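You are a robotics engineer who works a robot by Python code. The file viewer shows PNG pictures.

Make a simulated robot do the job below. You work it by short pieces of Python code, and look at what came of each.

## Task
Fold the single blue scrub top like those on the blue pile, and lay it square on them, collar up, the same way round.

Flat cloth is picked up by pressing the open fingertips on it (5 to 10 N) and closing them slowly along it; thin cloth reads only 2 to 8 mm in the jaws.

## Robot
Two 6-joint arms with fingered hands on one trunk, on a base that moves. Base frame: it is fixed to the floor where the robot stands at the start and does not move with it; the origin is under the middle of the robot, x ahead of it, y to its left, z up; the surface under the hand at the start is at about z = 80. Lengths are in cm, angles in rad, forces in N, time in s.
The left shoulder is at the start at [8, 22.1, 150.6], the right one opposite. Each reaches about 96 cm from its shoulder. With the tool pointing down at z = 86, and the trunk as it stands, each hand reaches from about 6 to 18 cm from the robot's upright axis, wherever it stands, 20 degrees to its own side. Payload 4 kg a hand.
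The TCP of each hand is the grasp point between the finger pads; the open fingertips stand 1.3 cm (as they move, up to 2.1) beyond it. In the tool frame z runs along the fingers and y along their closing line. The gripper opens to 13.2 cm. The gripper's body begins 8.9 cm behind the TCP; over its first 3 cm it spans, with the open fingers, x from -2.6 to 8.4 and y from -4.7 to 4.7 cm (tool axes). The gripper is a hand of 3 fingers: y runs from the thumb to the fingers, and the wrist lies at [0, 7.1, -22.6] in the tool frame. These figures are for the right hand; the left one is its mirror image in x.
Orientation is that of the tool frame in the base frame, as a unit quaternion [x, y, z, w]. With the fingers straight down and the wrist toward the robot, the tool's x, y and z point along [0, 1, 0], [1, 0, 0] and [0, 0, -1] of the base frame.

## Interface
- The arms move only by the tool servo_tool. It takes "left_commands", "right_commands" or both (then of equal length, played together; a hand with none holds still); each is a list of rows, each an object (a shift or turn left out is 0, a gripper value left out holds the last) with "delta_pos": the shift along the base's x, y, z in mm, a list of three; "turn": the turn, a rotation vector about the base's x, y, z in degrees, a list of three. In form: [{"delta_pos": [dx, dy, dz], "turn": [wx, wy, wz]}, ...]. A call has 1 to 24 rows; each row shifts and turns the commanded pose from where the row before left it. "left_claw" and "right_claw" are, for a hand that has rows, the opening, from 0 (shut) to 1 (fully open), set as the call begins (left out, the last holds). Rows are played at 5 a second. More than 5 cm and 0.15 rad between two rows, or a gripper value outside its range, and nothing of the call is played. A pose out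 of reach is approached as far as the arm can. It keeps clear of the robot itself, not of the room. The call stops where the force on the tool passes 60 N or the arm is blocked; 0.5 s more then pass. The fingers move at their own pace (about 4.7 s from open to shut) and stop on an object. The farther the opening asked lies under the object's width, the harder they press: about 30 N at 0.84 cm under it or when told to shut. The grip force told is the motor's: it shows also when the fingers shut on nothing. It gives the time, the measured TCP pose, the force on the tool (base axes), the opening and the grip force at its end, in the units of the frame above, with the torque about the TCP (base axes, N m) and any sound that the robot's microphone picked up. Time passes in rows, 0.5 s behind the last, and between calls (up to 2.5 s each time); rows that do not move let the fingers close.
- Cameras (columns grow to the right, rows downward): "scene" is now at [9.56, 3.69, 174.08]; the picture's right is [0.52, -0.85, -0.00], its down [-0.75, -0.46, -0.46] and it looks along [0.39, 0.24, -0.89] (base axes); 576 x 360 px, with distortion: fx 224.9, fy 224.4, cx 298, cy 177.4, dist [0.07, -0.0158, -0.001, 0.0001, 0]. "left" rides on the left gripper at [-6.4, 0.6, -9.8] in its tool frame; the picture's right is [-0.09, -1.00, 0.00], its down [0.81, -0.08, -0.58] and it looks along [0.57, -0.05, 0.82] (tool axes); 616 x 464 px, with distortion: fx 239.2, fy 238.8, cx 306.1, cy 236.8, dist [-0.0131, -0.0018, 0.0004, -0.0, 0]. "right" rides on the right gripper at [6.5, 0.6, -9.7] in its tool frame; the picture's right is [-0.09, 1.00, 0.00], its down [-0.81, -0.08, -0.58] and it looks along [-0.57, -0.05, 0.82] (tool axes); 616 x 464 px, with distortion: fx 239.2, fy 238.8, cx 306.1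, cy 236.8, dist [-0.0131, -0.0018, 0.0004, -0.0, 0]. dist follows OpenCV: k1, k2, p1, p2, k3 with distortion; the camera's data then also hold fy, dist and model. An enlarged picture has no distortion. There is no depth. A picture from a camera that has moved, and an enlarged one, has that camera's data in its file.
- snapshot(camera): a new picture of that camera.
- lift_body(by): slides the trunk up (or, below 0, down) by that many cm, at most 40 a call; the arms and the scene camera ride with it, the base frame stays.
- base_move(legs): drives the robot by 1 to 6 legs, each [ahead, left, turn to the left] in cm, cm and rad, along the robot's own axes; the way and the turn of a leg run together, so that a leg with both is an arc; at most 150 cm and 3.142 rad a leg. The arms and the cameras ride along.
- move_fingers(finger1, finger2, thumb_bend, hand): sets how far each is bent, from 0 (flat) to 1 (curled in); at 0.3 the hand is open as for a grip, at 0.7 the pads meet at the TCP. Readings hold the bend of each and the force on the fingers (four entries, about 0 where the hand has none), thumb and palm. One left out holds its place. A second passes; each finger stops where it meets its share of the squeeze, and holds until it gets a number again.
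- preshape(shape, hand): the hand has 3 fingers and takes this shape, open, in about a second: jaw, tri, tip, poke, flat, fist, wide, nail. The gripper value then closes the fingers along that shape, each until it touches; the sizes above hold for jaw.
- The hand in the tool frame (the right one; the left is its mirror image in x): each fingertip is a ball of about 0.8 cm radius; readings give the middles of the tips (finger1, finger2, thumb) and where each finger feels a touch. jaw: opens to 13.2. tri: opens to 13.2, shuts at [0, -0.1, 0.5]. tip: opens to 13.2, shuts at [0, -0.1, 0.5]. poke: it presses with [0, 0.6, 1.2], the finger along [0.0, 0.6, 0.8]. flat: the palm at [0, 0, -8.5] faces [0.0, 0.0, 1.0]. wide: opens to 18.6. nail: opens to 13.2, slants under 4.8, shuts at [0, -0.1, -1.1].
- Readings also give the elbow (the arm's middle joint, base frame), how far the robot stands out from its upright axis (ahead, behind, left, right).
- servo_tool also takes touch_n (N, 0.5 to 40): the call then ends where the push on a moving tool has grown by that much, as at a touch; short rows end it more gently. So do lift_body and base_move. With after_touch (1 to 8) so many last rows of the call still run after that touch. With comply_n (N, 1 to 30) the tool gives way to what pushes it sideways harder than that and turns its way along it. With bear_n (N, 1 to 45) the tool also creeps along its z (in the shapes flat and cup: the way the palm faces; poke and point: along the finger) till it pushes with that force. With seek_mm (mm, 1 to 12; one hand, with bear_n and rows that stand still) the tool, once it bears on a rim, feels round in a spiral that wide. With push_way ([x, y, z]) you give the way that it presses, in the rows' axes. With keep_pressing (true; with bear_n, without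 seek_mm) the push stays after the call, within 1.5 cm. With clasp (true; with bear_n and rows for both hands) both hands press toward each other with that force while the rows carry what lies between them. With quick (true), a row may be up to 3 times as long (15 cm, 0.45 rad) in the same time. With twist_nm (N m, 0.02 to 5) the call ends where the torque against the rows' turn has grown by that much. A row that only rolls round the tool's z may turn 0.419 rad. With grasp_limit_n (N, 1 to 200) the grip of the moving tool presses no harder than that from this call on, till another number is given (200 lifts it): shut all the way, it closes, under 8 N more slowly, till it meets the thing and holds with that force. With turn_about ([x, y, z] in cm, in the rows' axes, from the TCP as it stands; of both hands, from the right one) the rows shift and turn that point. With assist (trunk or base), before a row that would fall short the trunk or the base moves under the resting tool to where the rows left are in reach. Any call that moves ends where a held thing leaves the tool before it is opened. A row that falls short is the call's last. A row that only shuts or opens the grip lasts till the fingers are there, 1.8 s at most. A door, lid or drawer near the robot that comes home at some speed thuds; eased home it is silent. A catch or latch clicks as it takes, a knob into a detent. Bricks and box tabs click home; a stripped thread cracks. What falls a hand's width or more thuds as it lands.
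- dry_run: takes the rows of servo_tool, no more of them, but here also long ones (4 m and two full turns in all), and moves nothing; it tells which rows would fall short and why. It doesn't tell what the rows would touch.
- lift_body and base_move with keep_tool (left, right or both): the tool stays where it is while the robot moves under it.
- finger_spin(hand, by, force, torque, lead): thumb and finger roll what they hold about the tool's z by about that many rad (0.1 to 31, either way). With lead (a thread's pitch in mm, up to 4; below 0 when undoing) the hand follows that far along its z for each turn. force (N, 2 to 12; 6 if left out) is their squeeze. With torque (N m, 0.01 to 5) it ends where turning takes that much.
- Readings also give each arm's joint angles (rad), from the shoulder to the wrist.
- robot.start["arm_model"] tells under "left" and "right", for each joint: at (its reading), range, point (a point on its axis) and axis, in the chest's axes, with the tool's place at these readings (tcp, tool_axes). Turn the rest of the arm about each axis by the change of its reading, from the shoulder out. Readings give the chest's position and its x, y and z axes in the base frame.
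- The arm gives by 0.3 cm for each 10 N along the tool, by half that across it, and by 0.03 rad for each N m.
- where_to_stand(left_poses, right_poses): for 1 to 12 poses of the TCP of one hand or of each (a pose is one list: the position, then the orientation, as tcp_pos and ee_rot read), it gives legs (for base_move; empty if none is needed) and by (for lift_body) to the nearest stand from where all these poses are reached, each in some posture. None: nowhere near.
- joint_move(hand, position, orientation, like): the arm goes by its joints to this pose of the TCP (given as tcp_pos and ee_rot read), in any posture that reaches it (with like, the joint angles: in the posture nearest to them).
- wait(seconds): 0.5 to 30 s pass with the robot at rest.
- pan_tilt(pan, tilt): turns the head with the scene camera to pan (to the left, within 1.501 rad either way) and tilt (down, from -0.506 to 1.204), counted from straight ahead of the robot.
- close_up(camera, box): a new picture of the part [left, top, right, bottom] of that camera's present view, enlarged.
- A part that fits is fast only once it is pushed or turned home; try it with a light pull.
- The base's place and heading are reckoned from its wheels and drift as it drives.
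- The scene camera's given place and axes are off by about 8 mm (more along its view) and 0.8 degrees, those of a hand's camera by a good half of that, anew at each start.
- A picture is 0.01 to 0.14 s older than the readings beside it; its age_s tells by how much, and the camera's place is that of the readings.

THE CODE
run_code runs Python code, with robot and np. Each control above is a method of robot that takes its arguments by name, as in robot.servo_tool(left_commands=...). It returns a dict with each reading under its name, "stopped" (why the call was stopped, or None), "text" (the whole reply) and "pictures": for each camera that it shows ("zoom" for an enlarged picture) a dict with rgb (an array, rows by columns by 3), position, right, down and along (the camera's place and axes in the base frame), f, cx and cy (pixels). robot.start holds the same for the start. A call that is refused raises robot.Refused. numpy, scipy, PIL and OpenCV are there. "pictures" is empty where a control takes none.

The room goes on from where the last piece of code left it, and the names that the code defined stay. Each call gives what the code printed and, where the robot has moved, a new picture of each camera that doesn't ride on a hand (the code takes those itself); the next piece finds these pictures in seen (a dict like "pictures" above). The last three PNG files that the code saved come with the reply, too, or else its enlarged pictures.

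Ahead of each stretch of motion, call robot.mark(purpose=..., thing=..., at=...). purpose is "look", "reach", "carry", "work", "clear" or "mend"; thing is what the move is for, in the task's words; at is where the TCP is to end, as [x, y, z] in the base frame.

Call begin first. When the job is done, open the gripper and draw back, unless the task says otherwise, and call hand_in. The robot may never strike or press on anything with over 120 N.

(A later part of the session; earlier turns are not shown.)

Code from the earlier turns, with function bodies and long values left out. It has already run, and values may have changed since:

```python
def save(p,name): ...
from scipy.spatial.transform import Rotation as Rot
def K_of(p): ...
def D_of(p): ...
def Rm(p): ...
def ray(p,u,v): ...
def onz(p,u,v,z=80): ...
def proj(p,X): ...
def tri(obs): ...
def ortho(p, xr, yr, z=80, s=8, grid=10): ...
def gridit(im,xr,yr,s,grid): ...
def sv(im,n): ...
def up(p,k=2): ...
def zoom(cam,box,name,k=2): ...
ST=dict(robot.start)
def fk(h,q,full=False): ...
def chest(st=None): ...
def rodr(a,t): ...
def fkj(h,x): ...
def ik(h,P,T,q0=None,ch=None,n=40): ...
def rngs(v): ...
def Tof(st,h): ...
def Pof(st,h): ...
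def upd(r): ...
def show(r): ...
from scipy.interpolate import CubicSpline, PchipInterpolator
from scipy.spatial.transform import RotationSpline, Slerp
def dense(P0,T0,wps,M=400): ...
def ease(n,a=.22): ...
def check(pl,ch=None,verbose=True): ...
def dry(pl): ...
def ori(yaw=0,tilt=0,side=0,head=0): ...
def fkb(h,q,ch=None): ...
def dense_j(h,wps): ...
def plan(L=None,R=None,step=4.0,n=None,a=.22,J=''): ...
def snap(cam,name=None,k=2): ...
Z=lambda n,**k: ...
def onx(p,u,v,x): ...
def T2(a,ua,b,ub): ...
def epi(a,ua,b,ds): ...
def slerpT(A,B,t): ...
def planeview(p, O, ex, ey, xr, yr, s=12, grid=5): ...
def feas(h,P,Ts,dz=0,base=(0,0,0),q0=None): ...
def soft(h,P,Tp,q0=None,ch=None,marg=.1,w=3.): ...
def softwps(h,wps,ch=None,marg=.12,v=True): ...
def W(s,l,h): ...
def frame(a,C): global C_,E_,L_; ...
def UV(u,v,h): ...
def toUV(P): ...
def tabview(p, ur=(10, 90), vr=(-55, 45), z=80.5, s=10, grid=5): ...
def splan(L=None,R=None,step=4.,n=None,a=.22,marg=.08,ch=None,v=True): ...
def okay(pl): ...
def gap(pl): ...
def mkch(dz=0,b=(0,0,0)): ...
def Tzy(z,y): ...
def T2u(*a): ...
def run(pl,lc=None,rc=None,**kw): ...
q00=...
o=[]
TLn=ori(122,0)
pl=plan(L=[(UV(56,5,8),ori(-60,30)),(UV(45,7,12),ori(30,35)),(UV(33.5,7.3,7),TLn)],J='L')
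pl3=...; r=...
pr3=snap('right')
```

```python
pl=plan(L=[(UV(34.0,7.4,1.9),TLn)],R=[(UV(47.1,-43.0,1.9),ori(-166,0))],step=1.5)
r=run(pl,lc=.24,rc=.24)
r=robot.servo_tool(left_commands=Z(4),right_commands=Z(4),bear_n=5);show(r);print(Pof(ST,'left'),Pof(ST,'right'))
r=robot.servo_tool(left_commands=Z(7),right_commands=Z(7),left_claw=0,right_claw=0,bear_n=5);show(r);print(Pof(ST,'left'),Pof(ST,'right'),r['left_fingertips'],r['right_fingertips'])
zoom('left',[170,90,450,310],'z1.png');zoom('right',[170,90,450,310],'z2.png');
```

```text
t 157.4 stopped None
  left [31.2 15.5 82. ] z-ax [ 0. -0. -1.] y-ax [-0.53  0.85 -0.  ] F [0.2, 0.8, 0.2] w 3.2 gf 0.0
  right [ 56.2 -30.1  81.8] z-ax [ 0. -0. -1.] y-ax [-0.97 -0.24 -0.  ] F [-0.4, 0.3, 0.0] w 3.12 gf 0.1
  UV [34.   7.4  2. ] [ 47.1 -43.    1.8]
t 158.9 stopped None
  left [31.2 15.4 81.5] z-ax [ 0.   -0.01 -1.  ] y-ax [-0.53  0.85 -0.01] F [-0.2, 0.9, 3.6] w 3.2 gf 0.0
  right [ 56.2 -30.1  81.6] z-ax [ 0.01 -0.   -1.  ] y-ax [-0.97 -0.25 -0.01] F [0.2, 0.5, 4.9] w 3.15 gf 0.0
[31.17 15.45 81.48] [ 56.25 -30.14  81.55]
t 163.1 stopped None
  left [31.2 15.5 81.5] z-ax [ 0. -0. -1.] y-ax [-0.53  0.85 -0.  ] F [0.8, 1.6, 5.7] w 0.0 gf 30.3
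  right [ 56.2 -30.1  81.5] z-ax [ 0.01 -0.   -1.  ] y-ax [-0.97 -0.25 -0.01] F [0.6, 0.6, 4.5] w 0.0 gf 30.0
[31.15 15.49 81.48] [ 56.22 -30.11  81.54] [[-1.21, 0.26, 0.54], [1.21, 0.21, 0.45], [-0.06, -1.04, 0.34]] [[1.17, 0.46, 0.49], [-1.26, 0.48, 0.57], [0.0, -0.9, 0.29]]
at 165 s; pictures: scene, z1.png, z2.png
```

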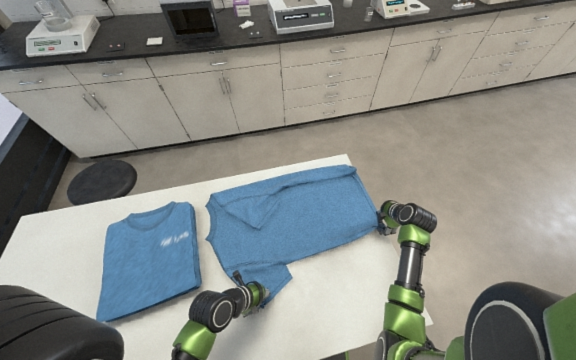

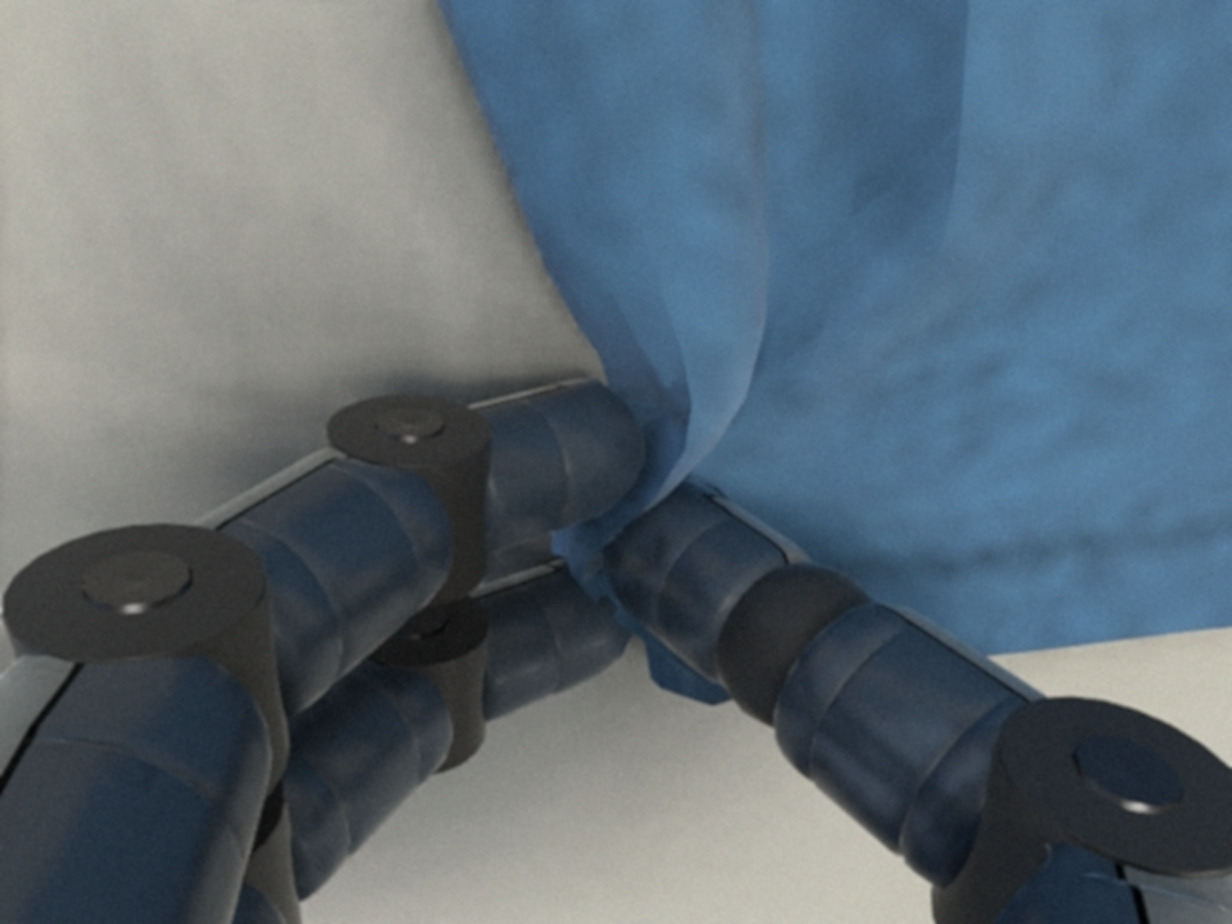

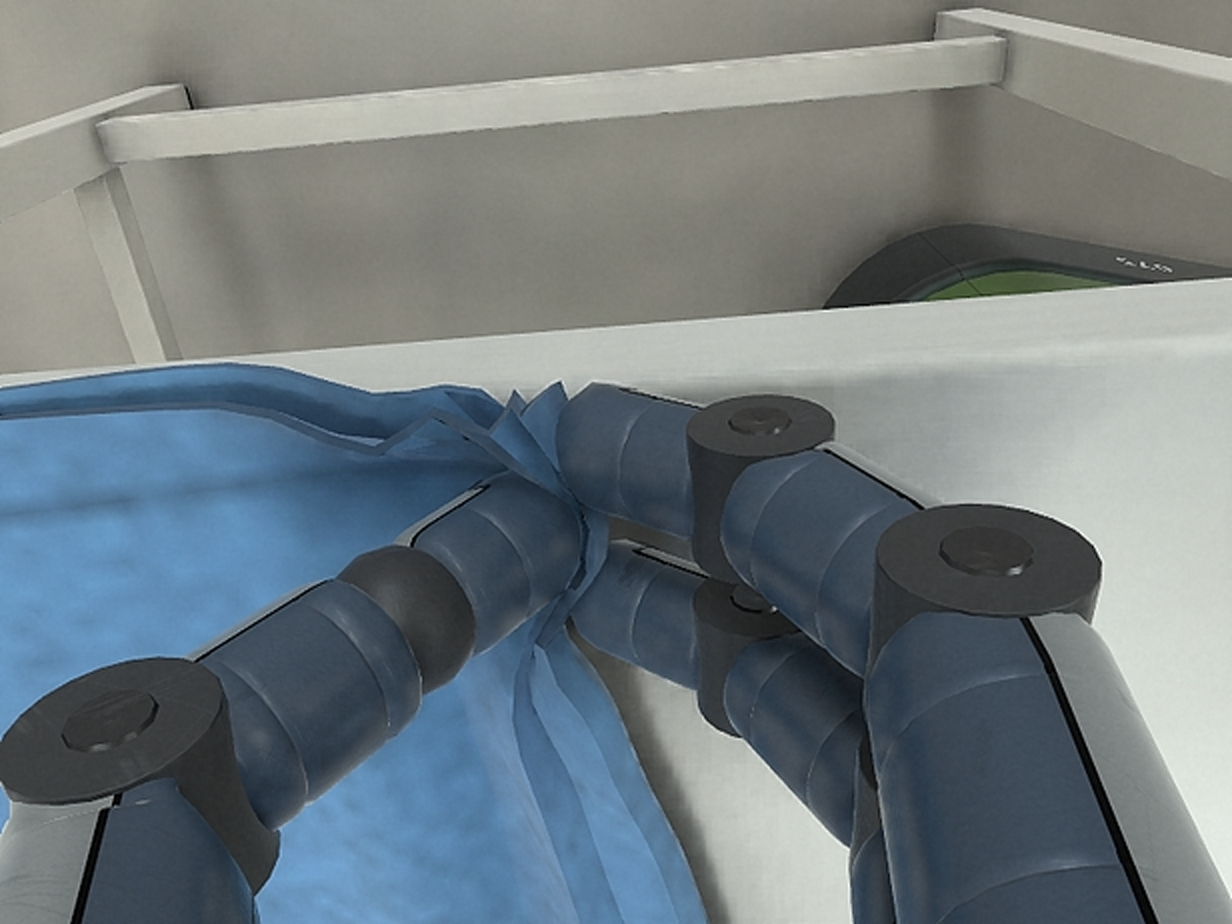

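```python
zs=zoom('scene',[170,140,410,340],'z1.png');sv(tabview(zs,ur=(25,95),z=81,s=12),'o1.png')
```

```text
at 165 s; pictures: z1.png, o1.png
```

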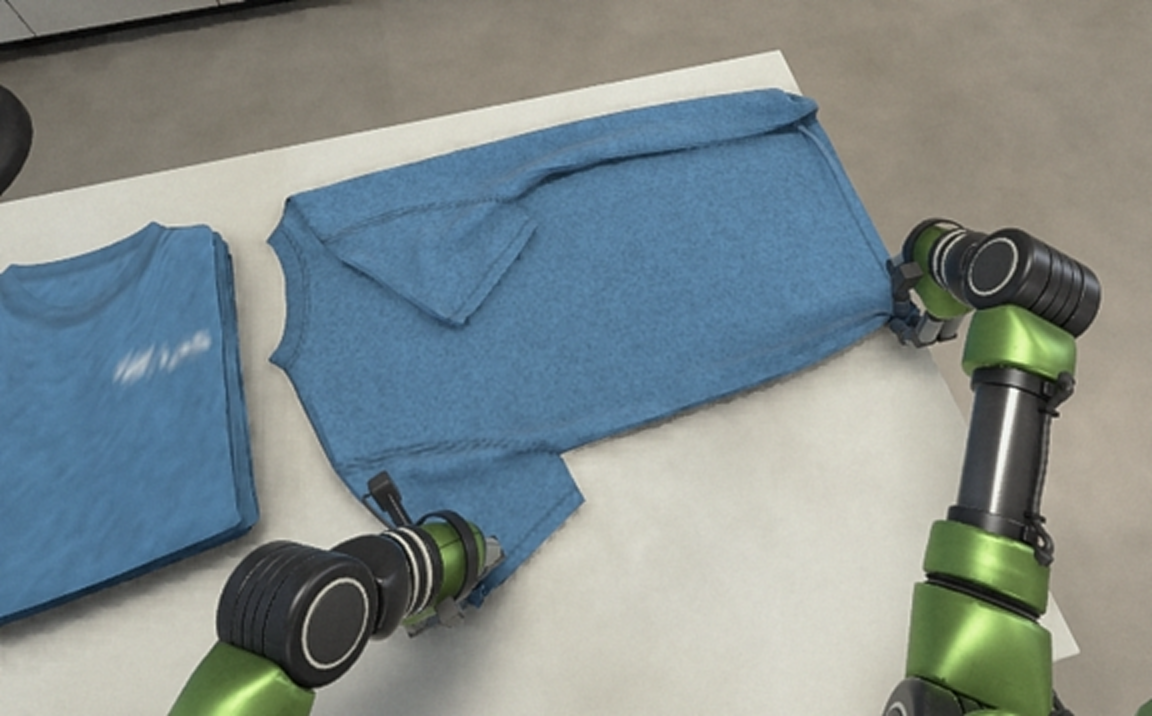

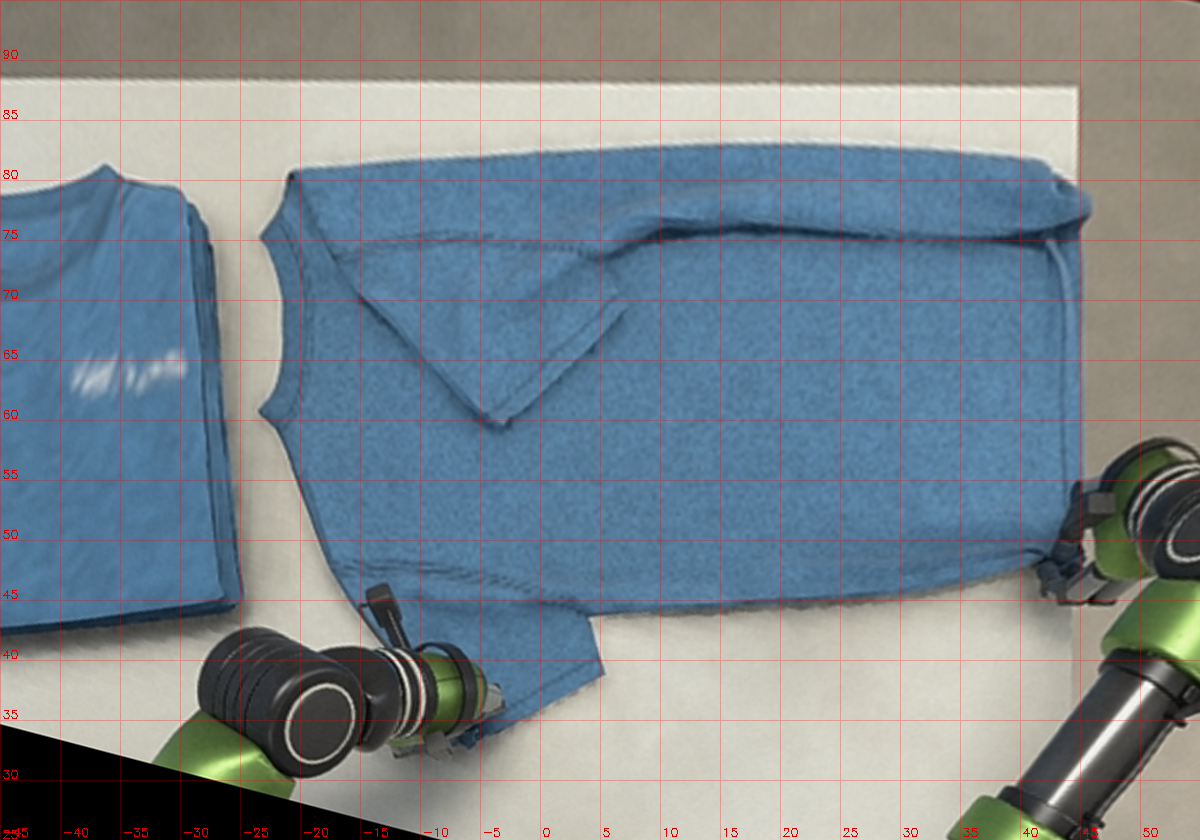

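```python
def plan_t(L=None,R=None,n=24,a=.2):
    # waypoints of both hands are passed at the same times
    out={};W_={h:w for h,w in(('left',L),('right',R)) if w}
    Ps={h:np.array([Pof(ST,h)]+[np.array(x[0],float) for x in w]) for h,w in W_.items()}
    Rs={}
    for h,w in W_.items():
        Ts=[Tof(ST,h)]
        for x in w: Ts.append(Ts[-1] if x[1] is None else x[1])
        Rs[h]=Rot.from_matrix(np.array(Ts))
    d=np.max([np.maximum(np.linalg.norm(np.diff(Ps[h],axis=0),axis=1),25*(Rs[h][1:]*Rs[h][:-1].inv()).magnitude()) for h in W_],axis=0)+1e-3
    s=np.r_[0,np.cumsum(d)]
    while True:
        t=np.clip(ease(n,a)*s[-1],0,s[-1]);ok=True
        for h in W_:
            P=PchipInterpolator(s,Ps[h])(t);Rr=Slerp(s,Rs[h])(t);dp=np.diff(P,axis=0);dr=(Rr[1:]*Rr[:-1].inv()).as_rotvec()
            if np.linalg.norm(dp,axis=1).max()>4.9 or np.linalg.norm(dr,axis=1).max()>.147: ok=False
            out[h]=dict(P=P,R=Rr,rows=[dict(delta_pos=[float(x) for x in a_*10],turn=[float(x) for x in np.degrees(b)]) for a_,b in zip(dp,dr)])
        if ok: return out
        n+=1
def ot(yaw,tilt=0,side=0): return ori(yaw,tilt,side,14.2)   # yaw, tilt in table axes
Lw=[(UV(35.2,7.4,5),ot(108,0)),(UV(44,7.3,13),ot(112,2)),(UV(53.6,7.2,20.4),ot(118,2)),(UV(63.5,7.2,13.5),ot(116,-5)),(UV(70.3,7.2,6.5),ot(112,-10)),(UV(73.2,7.2,3.4),ot(110,-12))]
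Rw=[(UV(47.7,-43,3.2),ot(180,0)),(UV(50.5,-43,6),ot(180,-5)),(UV(54.3,-43,8.0),ot(180,-12)),(UV(57.6,-43,6),ot(180,-20)),(UV(59.6,-43,3.9),ot(180,-26)),(UV(60.5,-43,2.7),ot(180,-28))]
pl=plan_t(Lw,Rw,n=24);check(pl)
if okay(pl):
    robot.mark(purpose='work',thing='blue scrub top (fold near side in)',at=[float(x) for x in Lw[-1][0]])
    r=run(pl)
    zs=zoom('scene',[170,140,410,340],'z1.png');sv(tabview(zs,ur=(25,95),z=81,s=12),'o1.png');pr3=snap('right','r.png');pl3=snap('left')
```

```text
left rows 24 bad [] maxdq 0.13 qend [ 0.15  0.39  0.    1.24  0.64 -1.5   2.1 ]
right rows 24 bad [] maxdq 0.07 qend [ 0.11  0.51  0.    1.05  0.07 -1.37  2.77]
t 169.9 stopped None
  left [69.2 24.9 83.2] z-ax [-0.21 -0.05 -0.98] y-ax [-0.55  0.83  0.08] F [-0.4, 1.3, 1.0] w 0.0 gf 29.5
  right [ 69.2 -26.9  82.4] z-ax [-0.46 -0.12 -0.88] y-ax [-0.85 -0.21  0.48] F [0.8, -0.5, 2.8] w 0.0 gf 30.1
  UV [73.2  7.2  3.2] [ 60.5 -43.1   2.4]
at 170 s; pictures: scene, z1.png, o1.png, r.png
```

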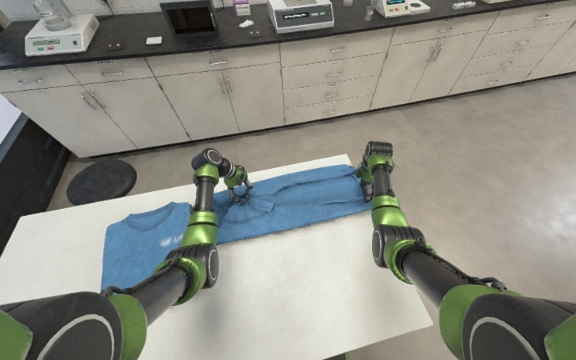

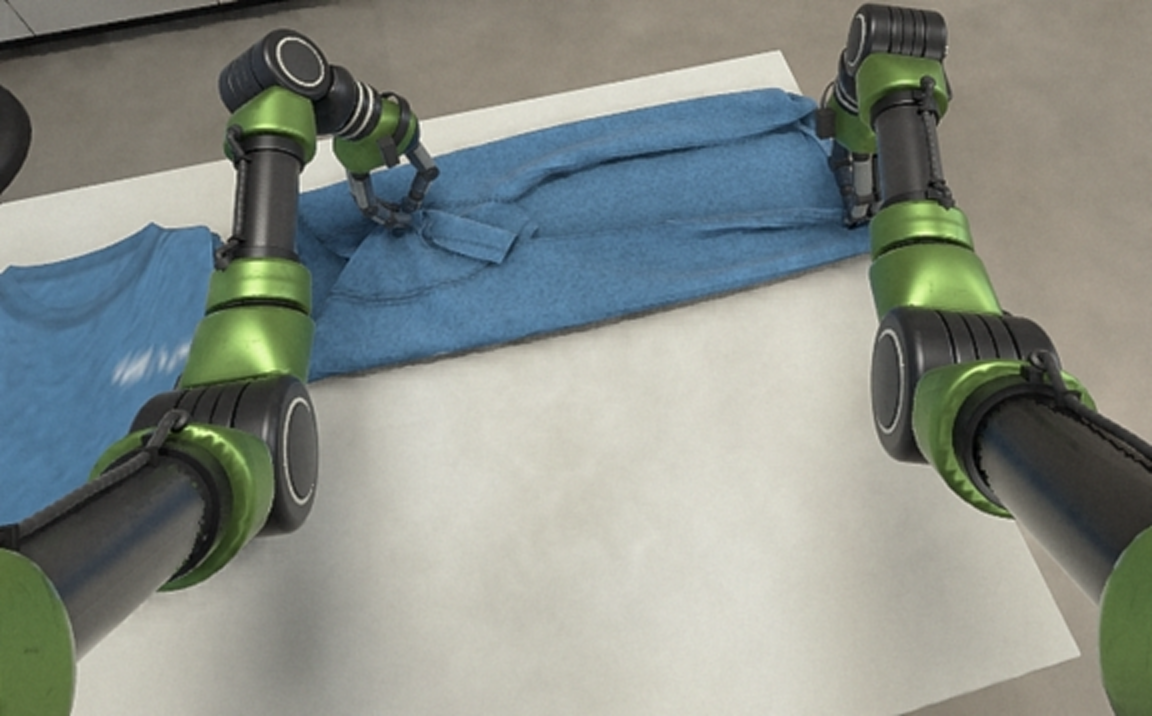

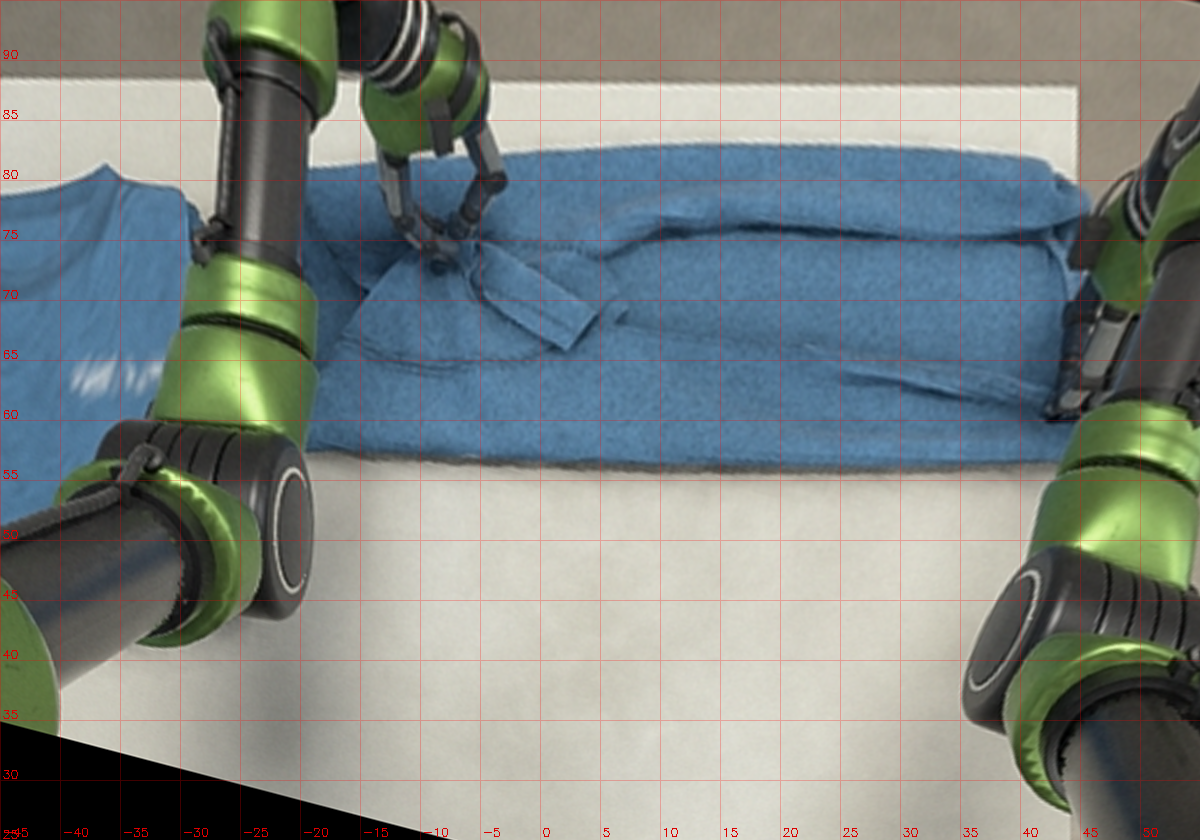

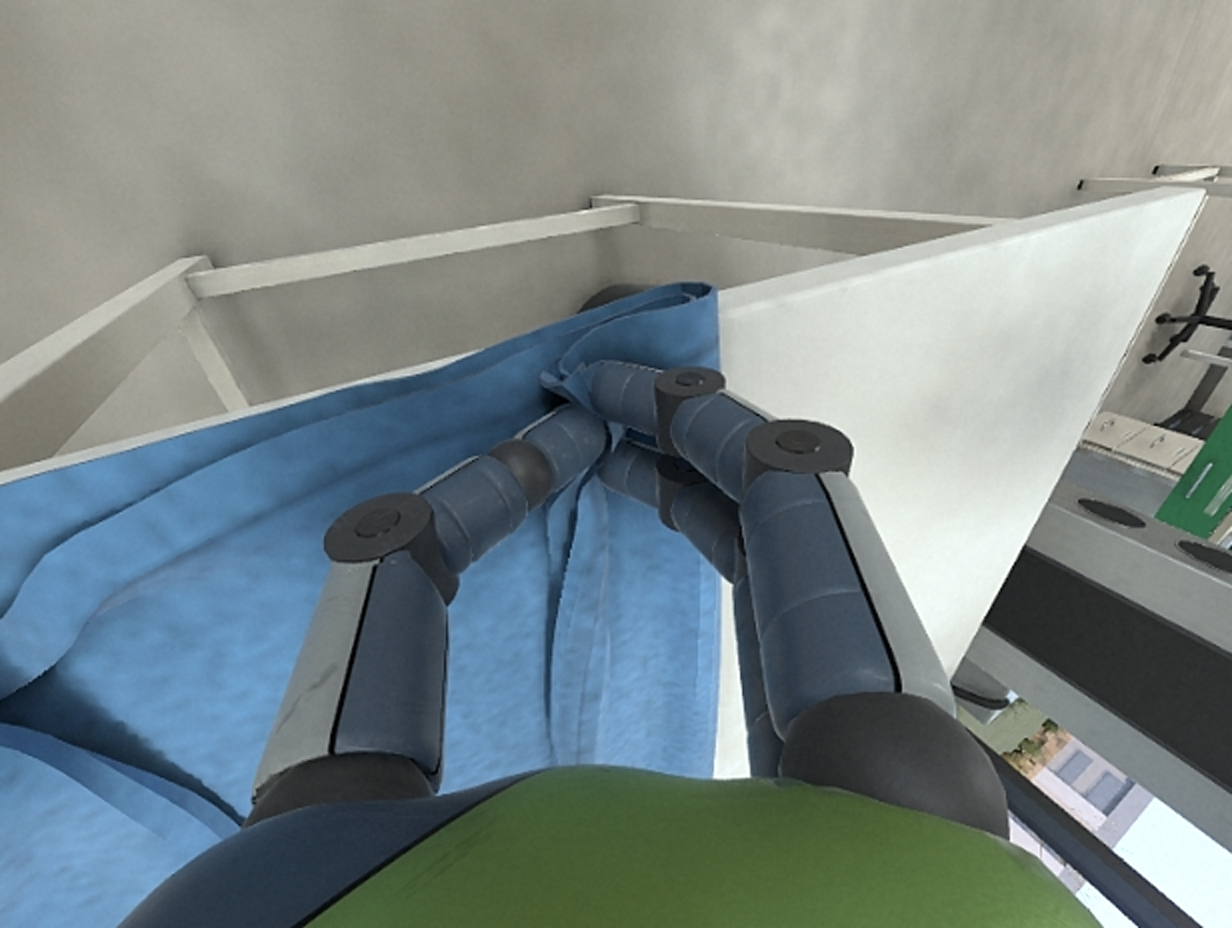

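```python
Lw=[(UV(69.5,7.2,7.5),ot(112,-10)),(UV(62,7.2,14),ot(116,-5)),(UV(53.5,7.3,18),ot(116,2)),(UV(46.8,7.4,15.0),ot(113,4))]
Rw=[(UV(59.2,-43,4.5),ot(180,-24)),(UV(57,-43,6.4),ot(180,-18)),(UV(53.6,-43,7.2),ot(180,-10)),(UV(50.3,-43,5.6),ot(180,-4))]
pl=plan_t(Lw,Rw,n=16);check(pl)
if okay(pl):
    robot.mark(purpose='mend',thing='blue scrub top (near fold too far in)',at=[float(x) for x in UV(67.5,7.2,3.3)])
    r=run(pl)
    zs=zoom('scene',[170,140,410,340],'z1.png');pr3=snap('right','r.png');pl3=snap('left','l.png')
```

```text
left rows 16 bad [] maxdq 0.12 qend [-0.03 -0.45  0.    2.49  0.51 -1.5   2.34]
right rows 16 bad [] maxdq 0.08 qend [ 0.29 -0.01  0.    1.85  0.32 -1.3   2.59]
t 173.6 stopped None
  left [43.6 18.7 95. ] z-ax [ 0.06  0.02 -1.  ] y-ax [-0.61  0.79 -0.02] F [0.2, 1.3, 0.0] w 0.0 gf 30.2
  right [ 59.3 -29.3  85.6] z-ax [-0.07 -0.01 -1.  ] y-ax [-0.97 -0.24  0.07] F [-0.1, 0.1, 0.4] w 0.0 gf 30.1
  UV [46.8  7.4 15. ] [ 50.3 -43.    5.6]
at 174 s; pictures: scene, z1.png, r.png, l.png
```

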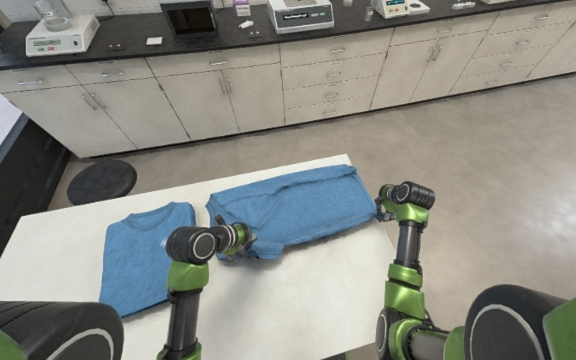

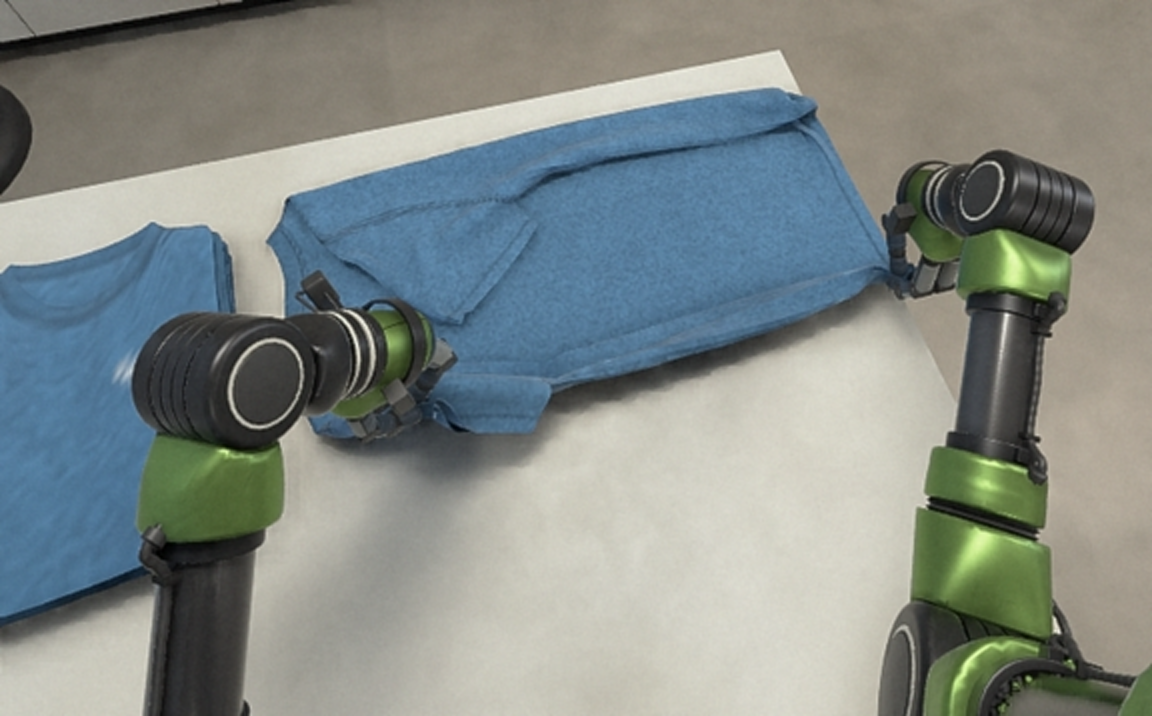

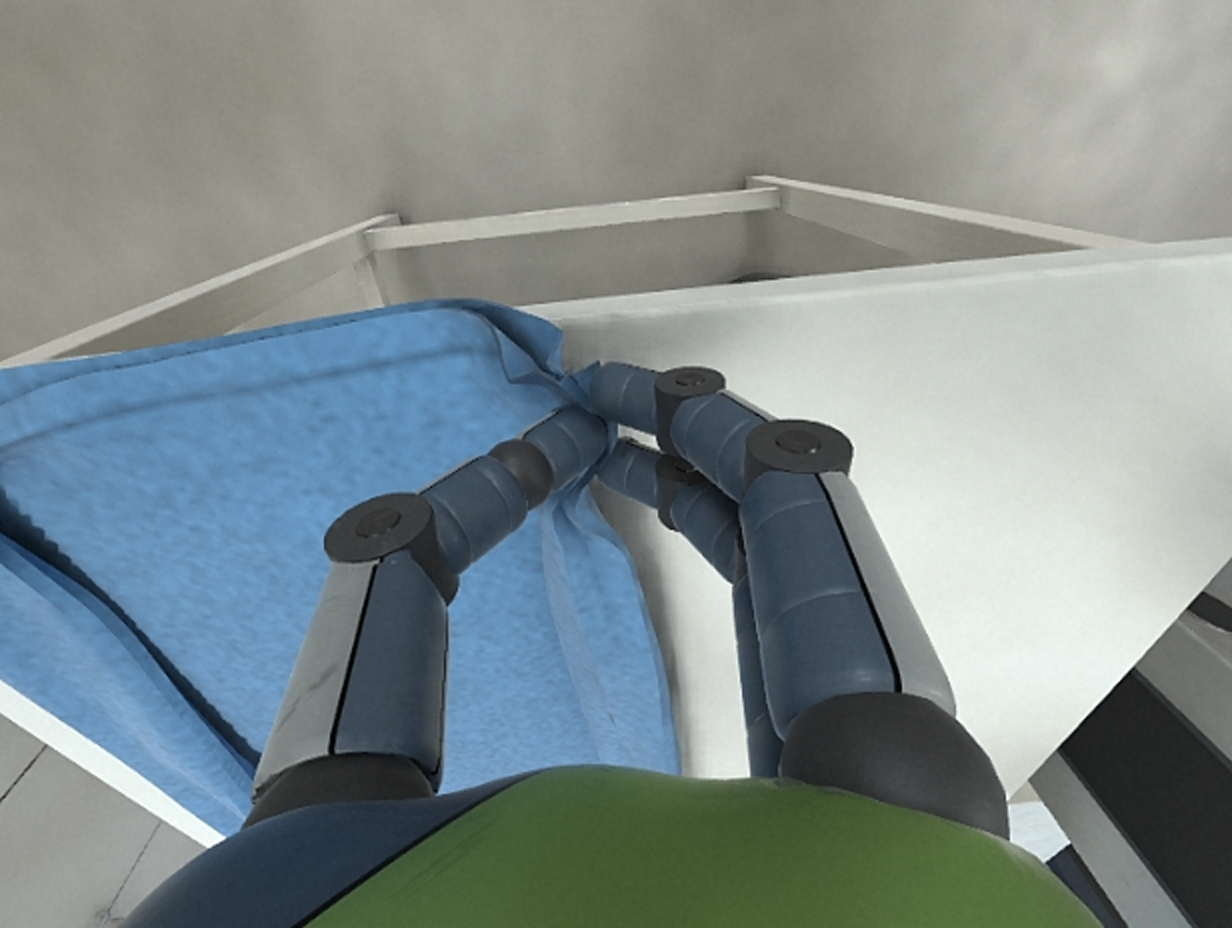

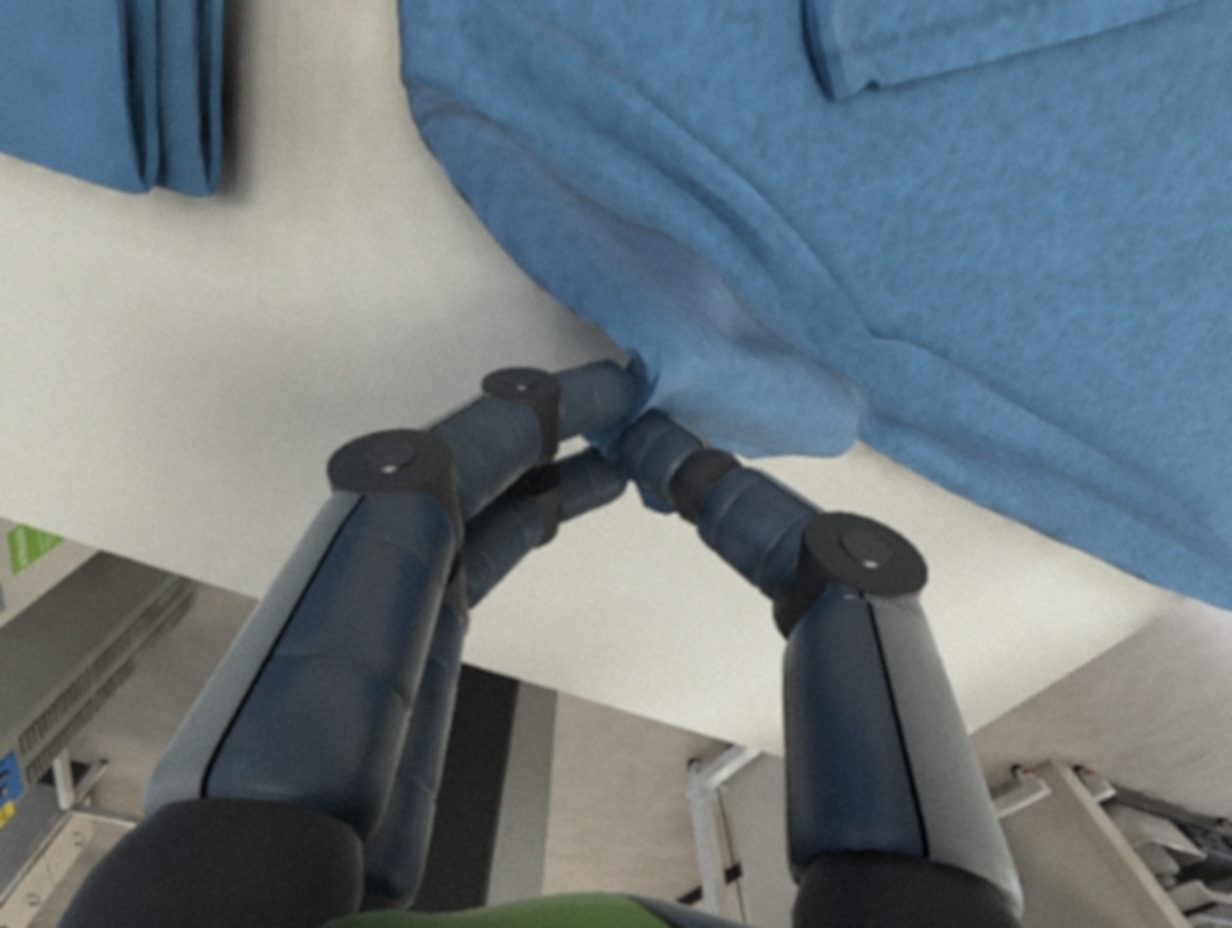

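```python
Lw=[(UV(39.8,7.4,10.0),ot(110,4))];Rw=[(UV(47.6,-43,3.8),ot(180,0))]
pl=plan_t(Lw,Rw,n=7);check(pl)
if okay(pl):
    r=run(pl)
    zs=zoom('scene',[170,140,410,340],'z1.png');sv(tabview(zs,ur=(25,95),z=81,s=12),'o1.png');pl3=snap('left','l.png')
```

```text
left rows 7 bad [] maxdq 0.05 qend [-0.16 -0.7   0.    2.46  0.49 -1.23  2.27]
right rows 7 bad [] maxdq 0.02 qend [ 0.36 -0.11  0.    1.88  0.41 -1.21  2.49]
t 176.4 stopped None
  left [36.7 16.9 90.1] z-ax [ 0.07  0.02 -1.  ] y-ax [-0.55  0.83 -0.02] F [0.5, 1.2, 0.3] w 0.0 gf 30.6
  right [ 56.7 -30.   83.8] z-ax [-0. -0. -1.] y-ax [-0.97 -0.24  0.  ] F [-0.3, 0.1, 0.0] w 0.0 gf 30.3
  UV [39.8  7.4 10.1] [ 47.6 -43.    3.8]
at 177 s; pictures: scene, z1.png, o1.png, l.png
```

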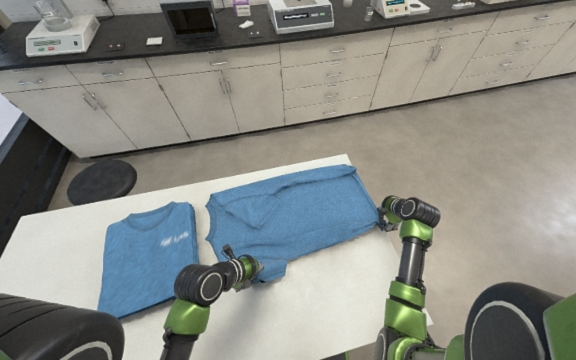

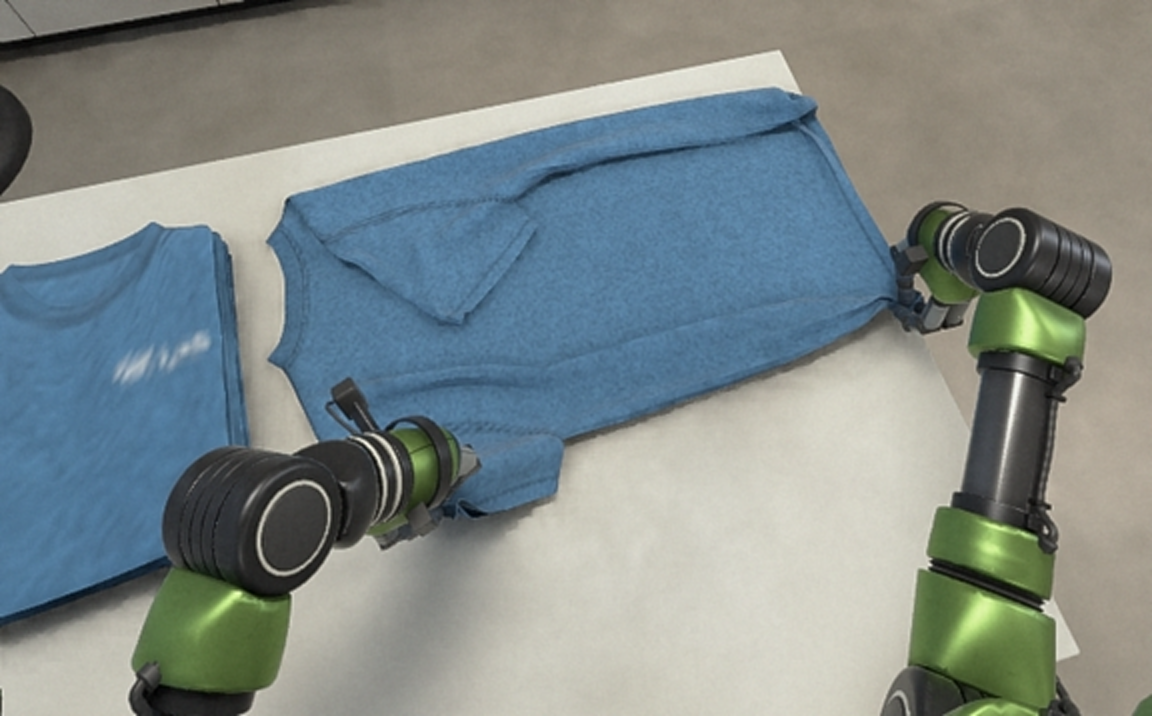

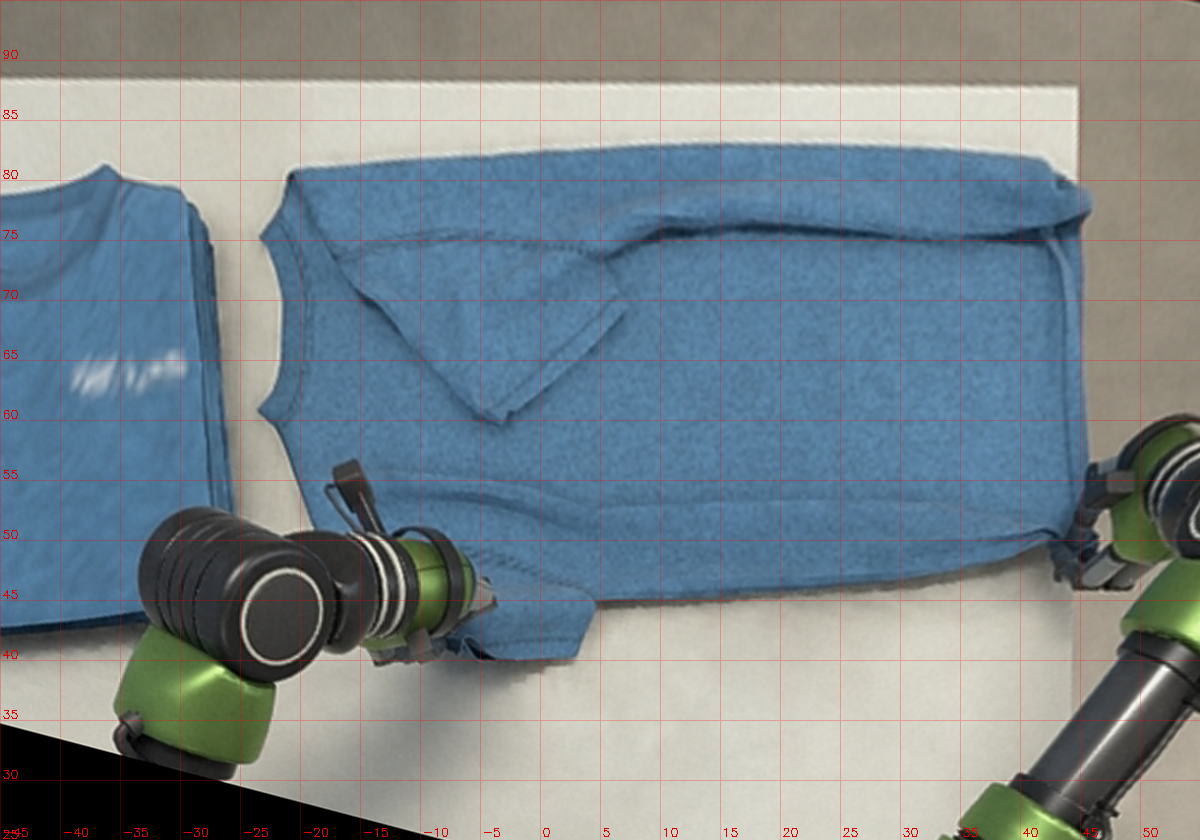

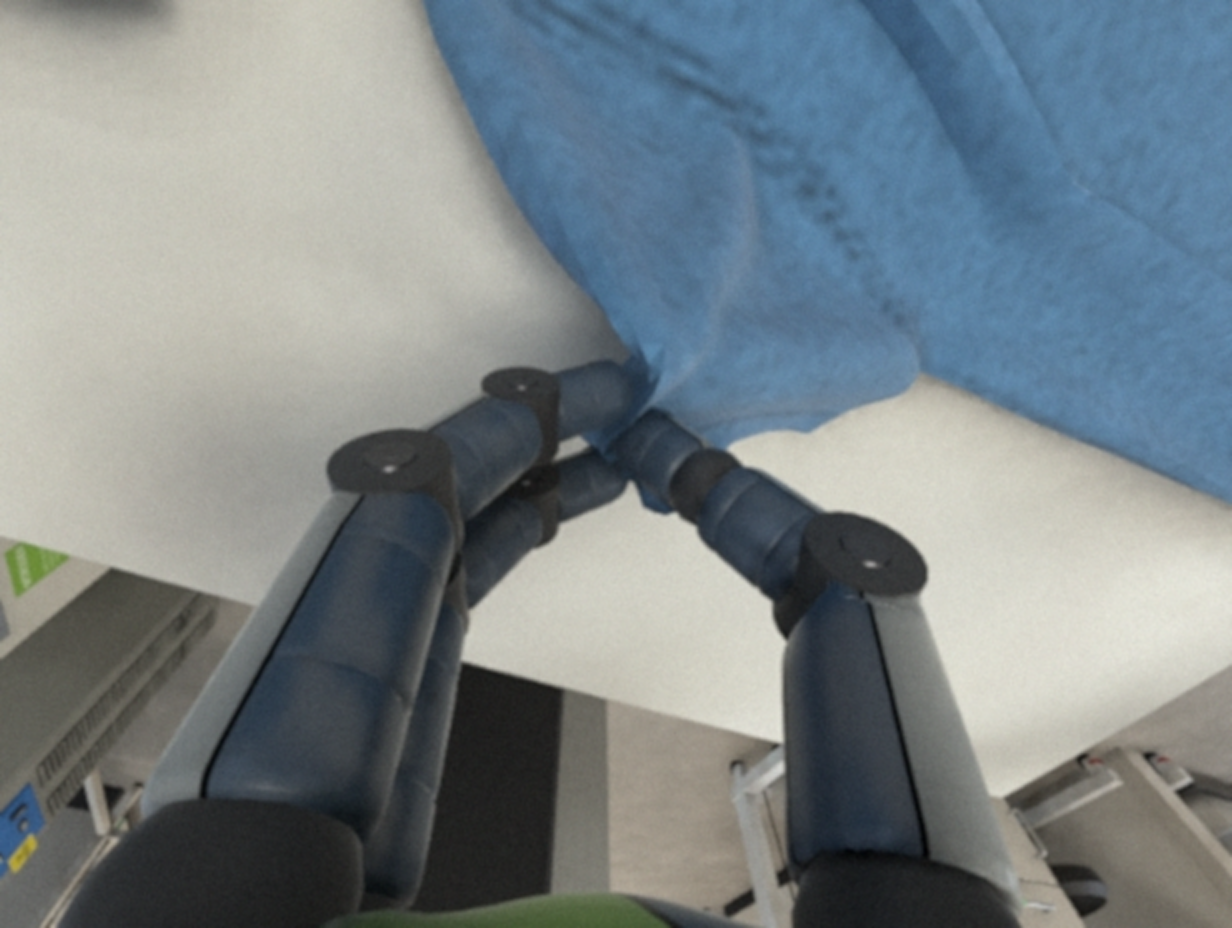

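```python
Lw=[(UV(45,7.4,13.6),ot(112,3)),(UV(50.3,7.3,16.3),ot(116,2)),(UV(55.5,7.2,14.4),ot(116,-2)),(UV(61,7.2,10.3),ot(114,-8)),(UV(65.3,7.2,5.9),ot(112,-13)),(UV(67.3,7.2,3.4),ot(110,-15))]
Rw=[(UV(50,-43,5.5),ot(180,-4)),(UV(52.6,-43,6.3),ot(180,-9)),(UV(54.6,-43,5.4),ot(180,-15)),(UV(56.2,-43,4.2),ot(180,-20)),(UV(57,-43,3.2),ot(180,-24)),(UV(57.4,-43,2.7),ot(180,-25))]
pl=plan_t(Lw,Rw,n=19);check(pl)
if okay(pl):
    robot.mark(purpose='work',thing='blue scrub top (fold near side in)',at=[float(x) for x in Lw[-1][0]])
    r=run(pl)
    zs=zoom('scene',[170,140,410,340],'z1.png');sv(tabview(zs,ur=(25,95),z=81,s=12),'o1.png');pl3=snap('left','l.png');pr3=snap('right')
```

```text
left rows 19 bad [] maxdq 0.11 qend [ 0.14  0.25  0.    1.44  0.64 -1.59  2.17]
right rows 19 bad [] maxdq 0.06 qend [ 0.13  0.38  0.    1.27  0.1  -1.41  2.75]
t 180.9 stopped None
  left [63.5 23.6 83.3] z-ax [-0.25 -0.06 -0.97] y-ax [-0.55  0.83  0.09] F [-0.2, 1.0, 1.3] w 0.0 gf 30.2
  right [ 66.2 -27.6  82.7] z-ax [-0.41 -0.1  -0.91] y-ax [-0.88 -0.22  0.42] F [0.8, -0.1, 2.0] w 0.0 gf 30.5
  UV [67.3  7.3  3.3] [ 57.4 -43.    2.7]
at 181 s; pictures: scene, z1.png, o1.png, l.png
```

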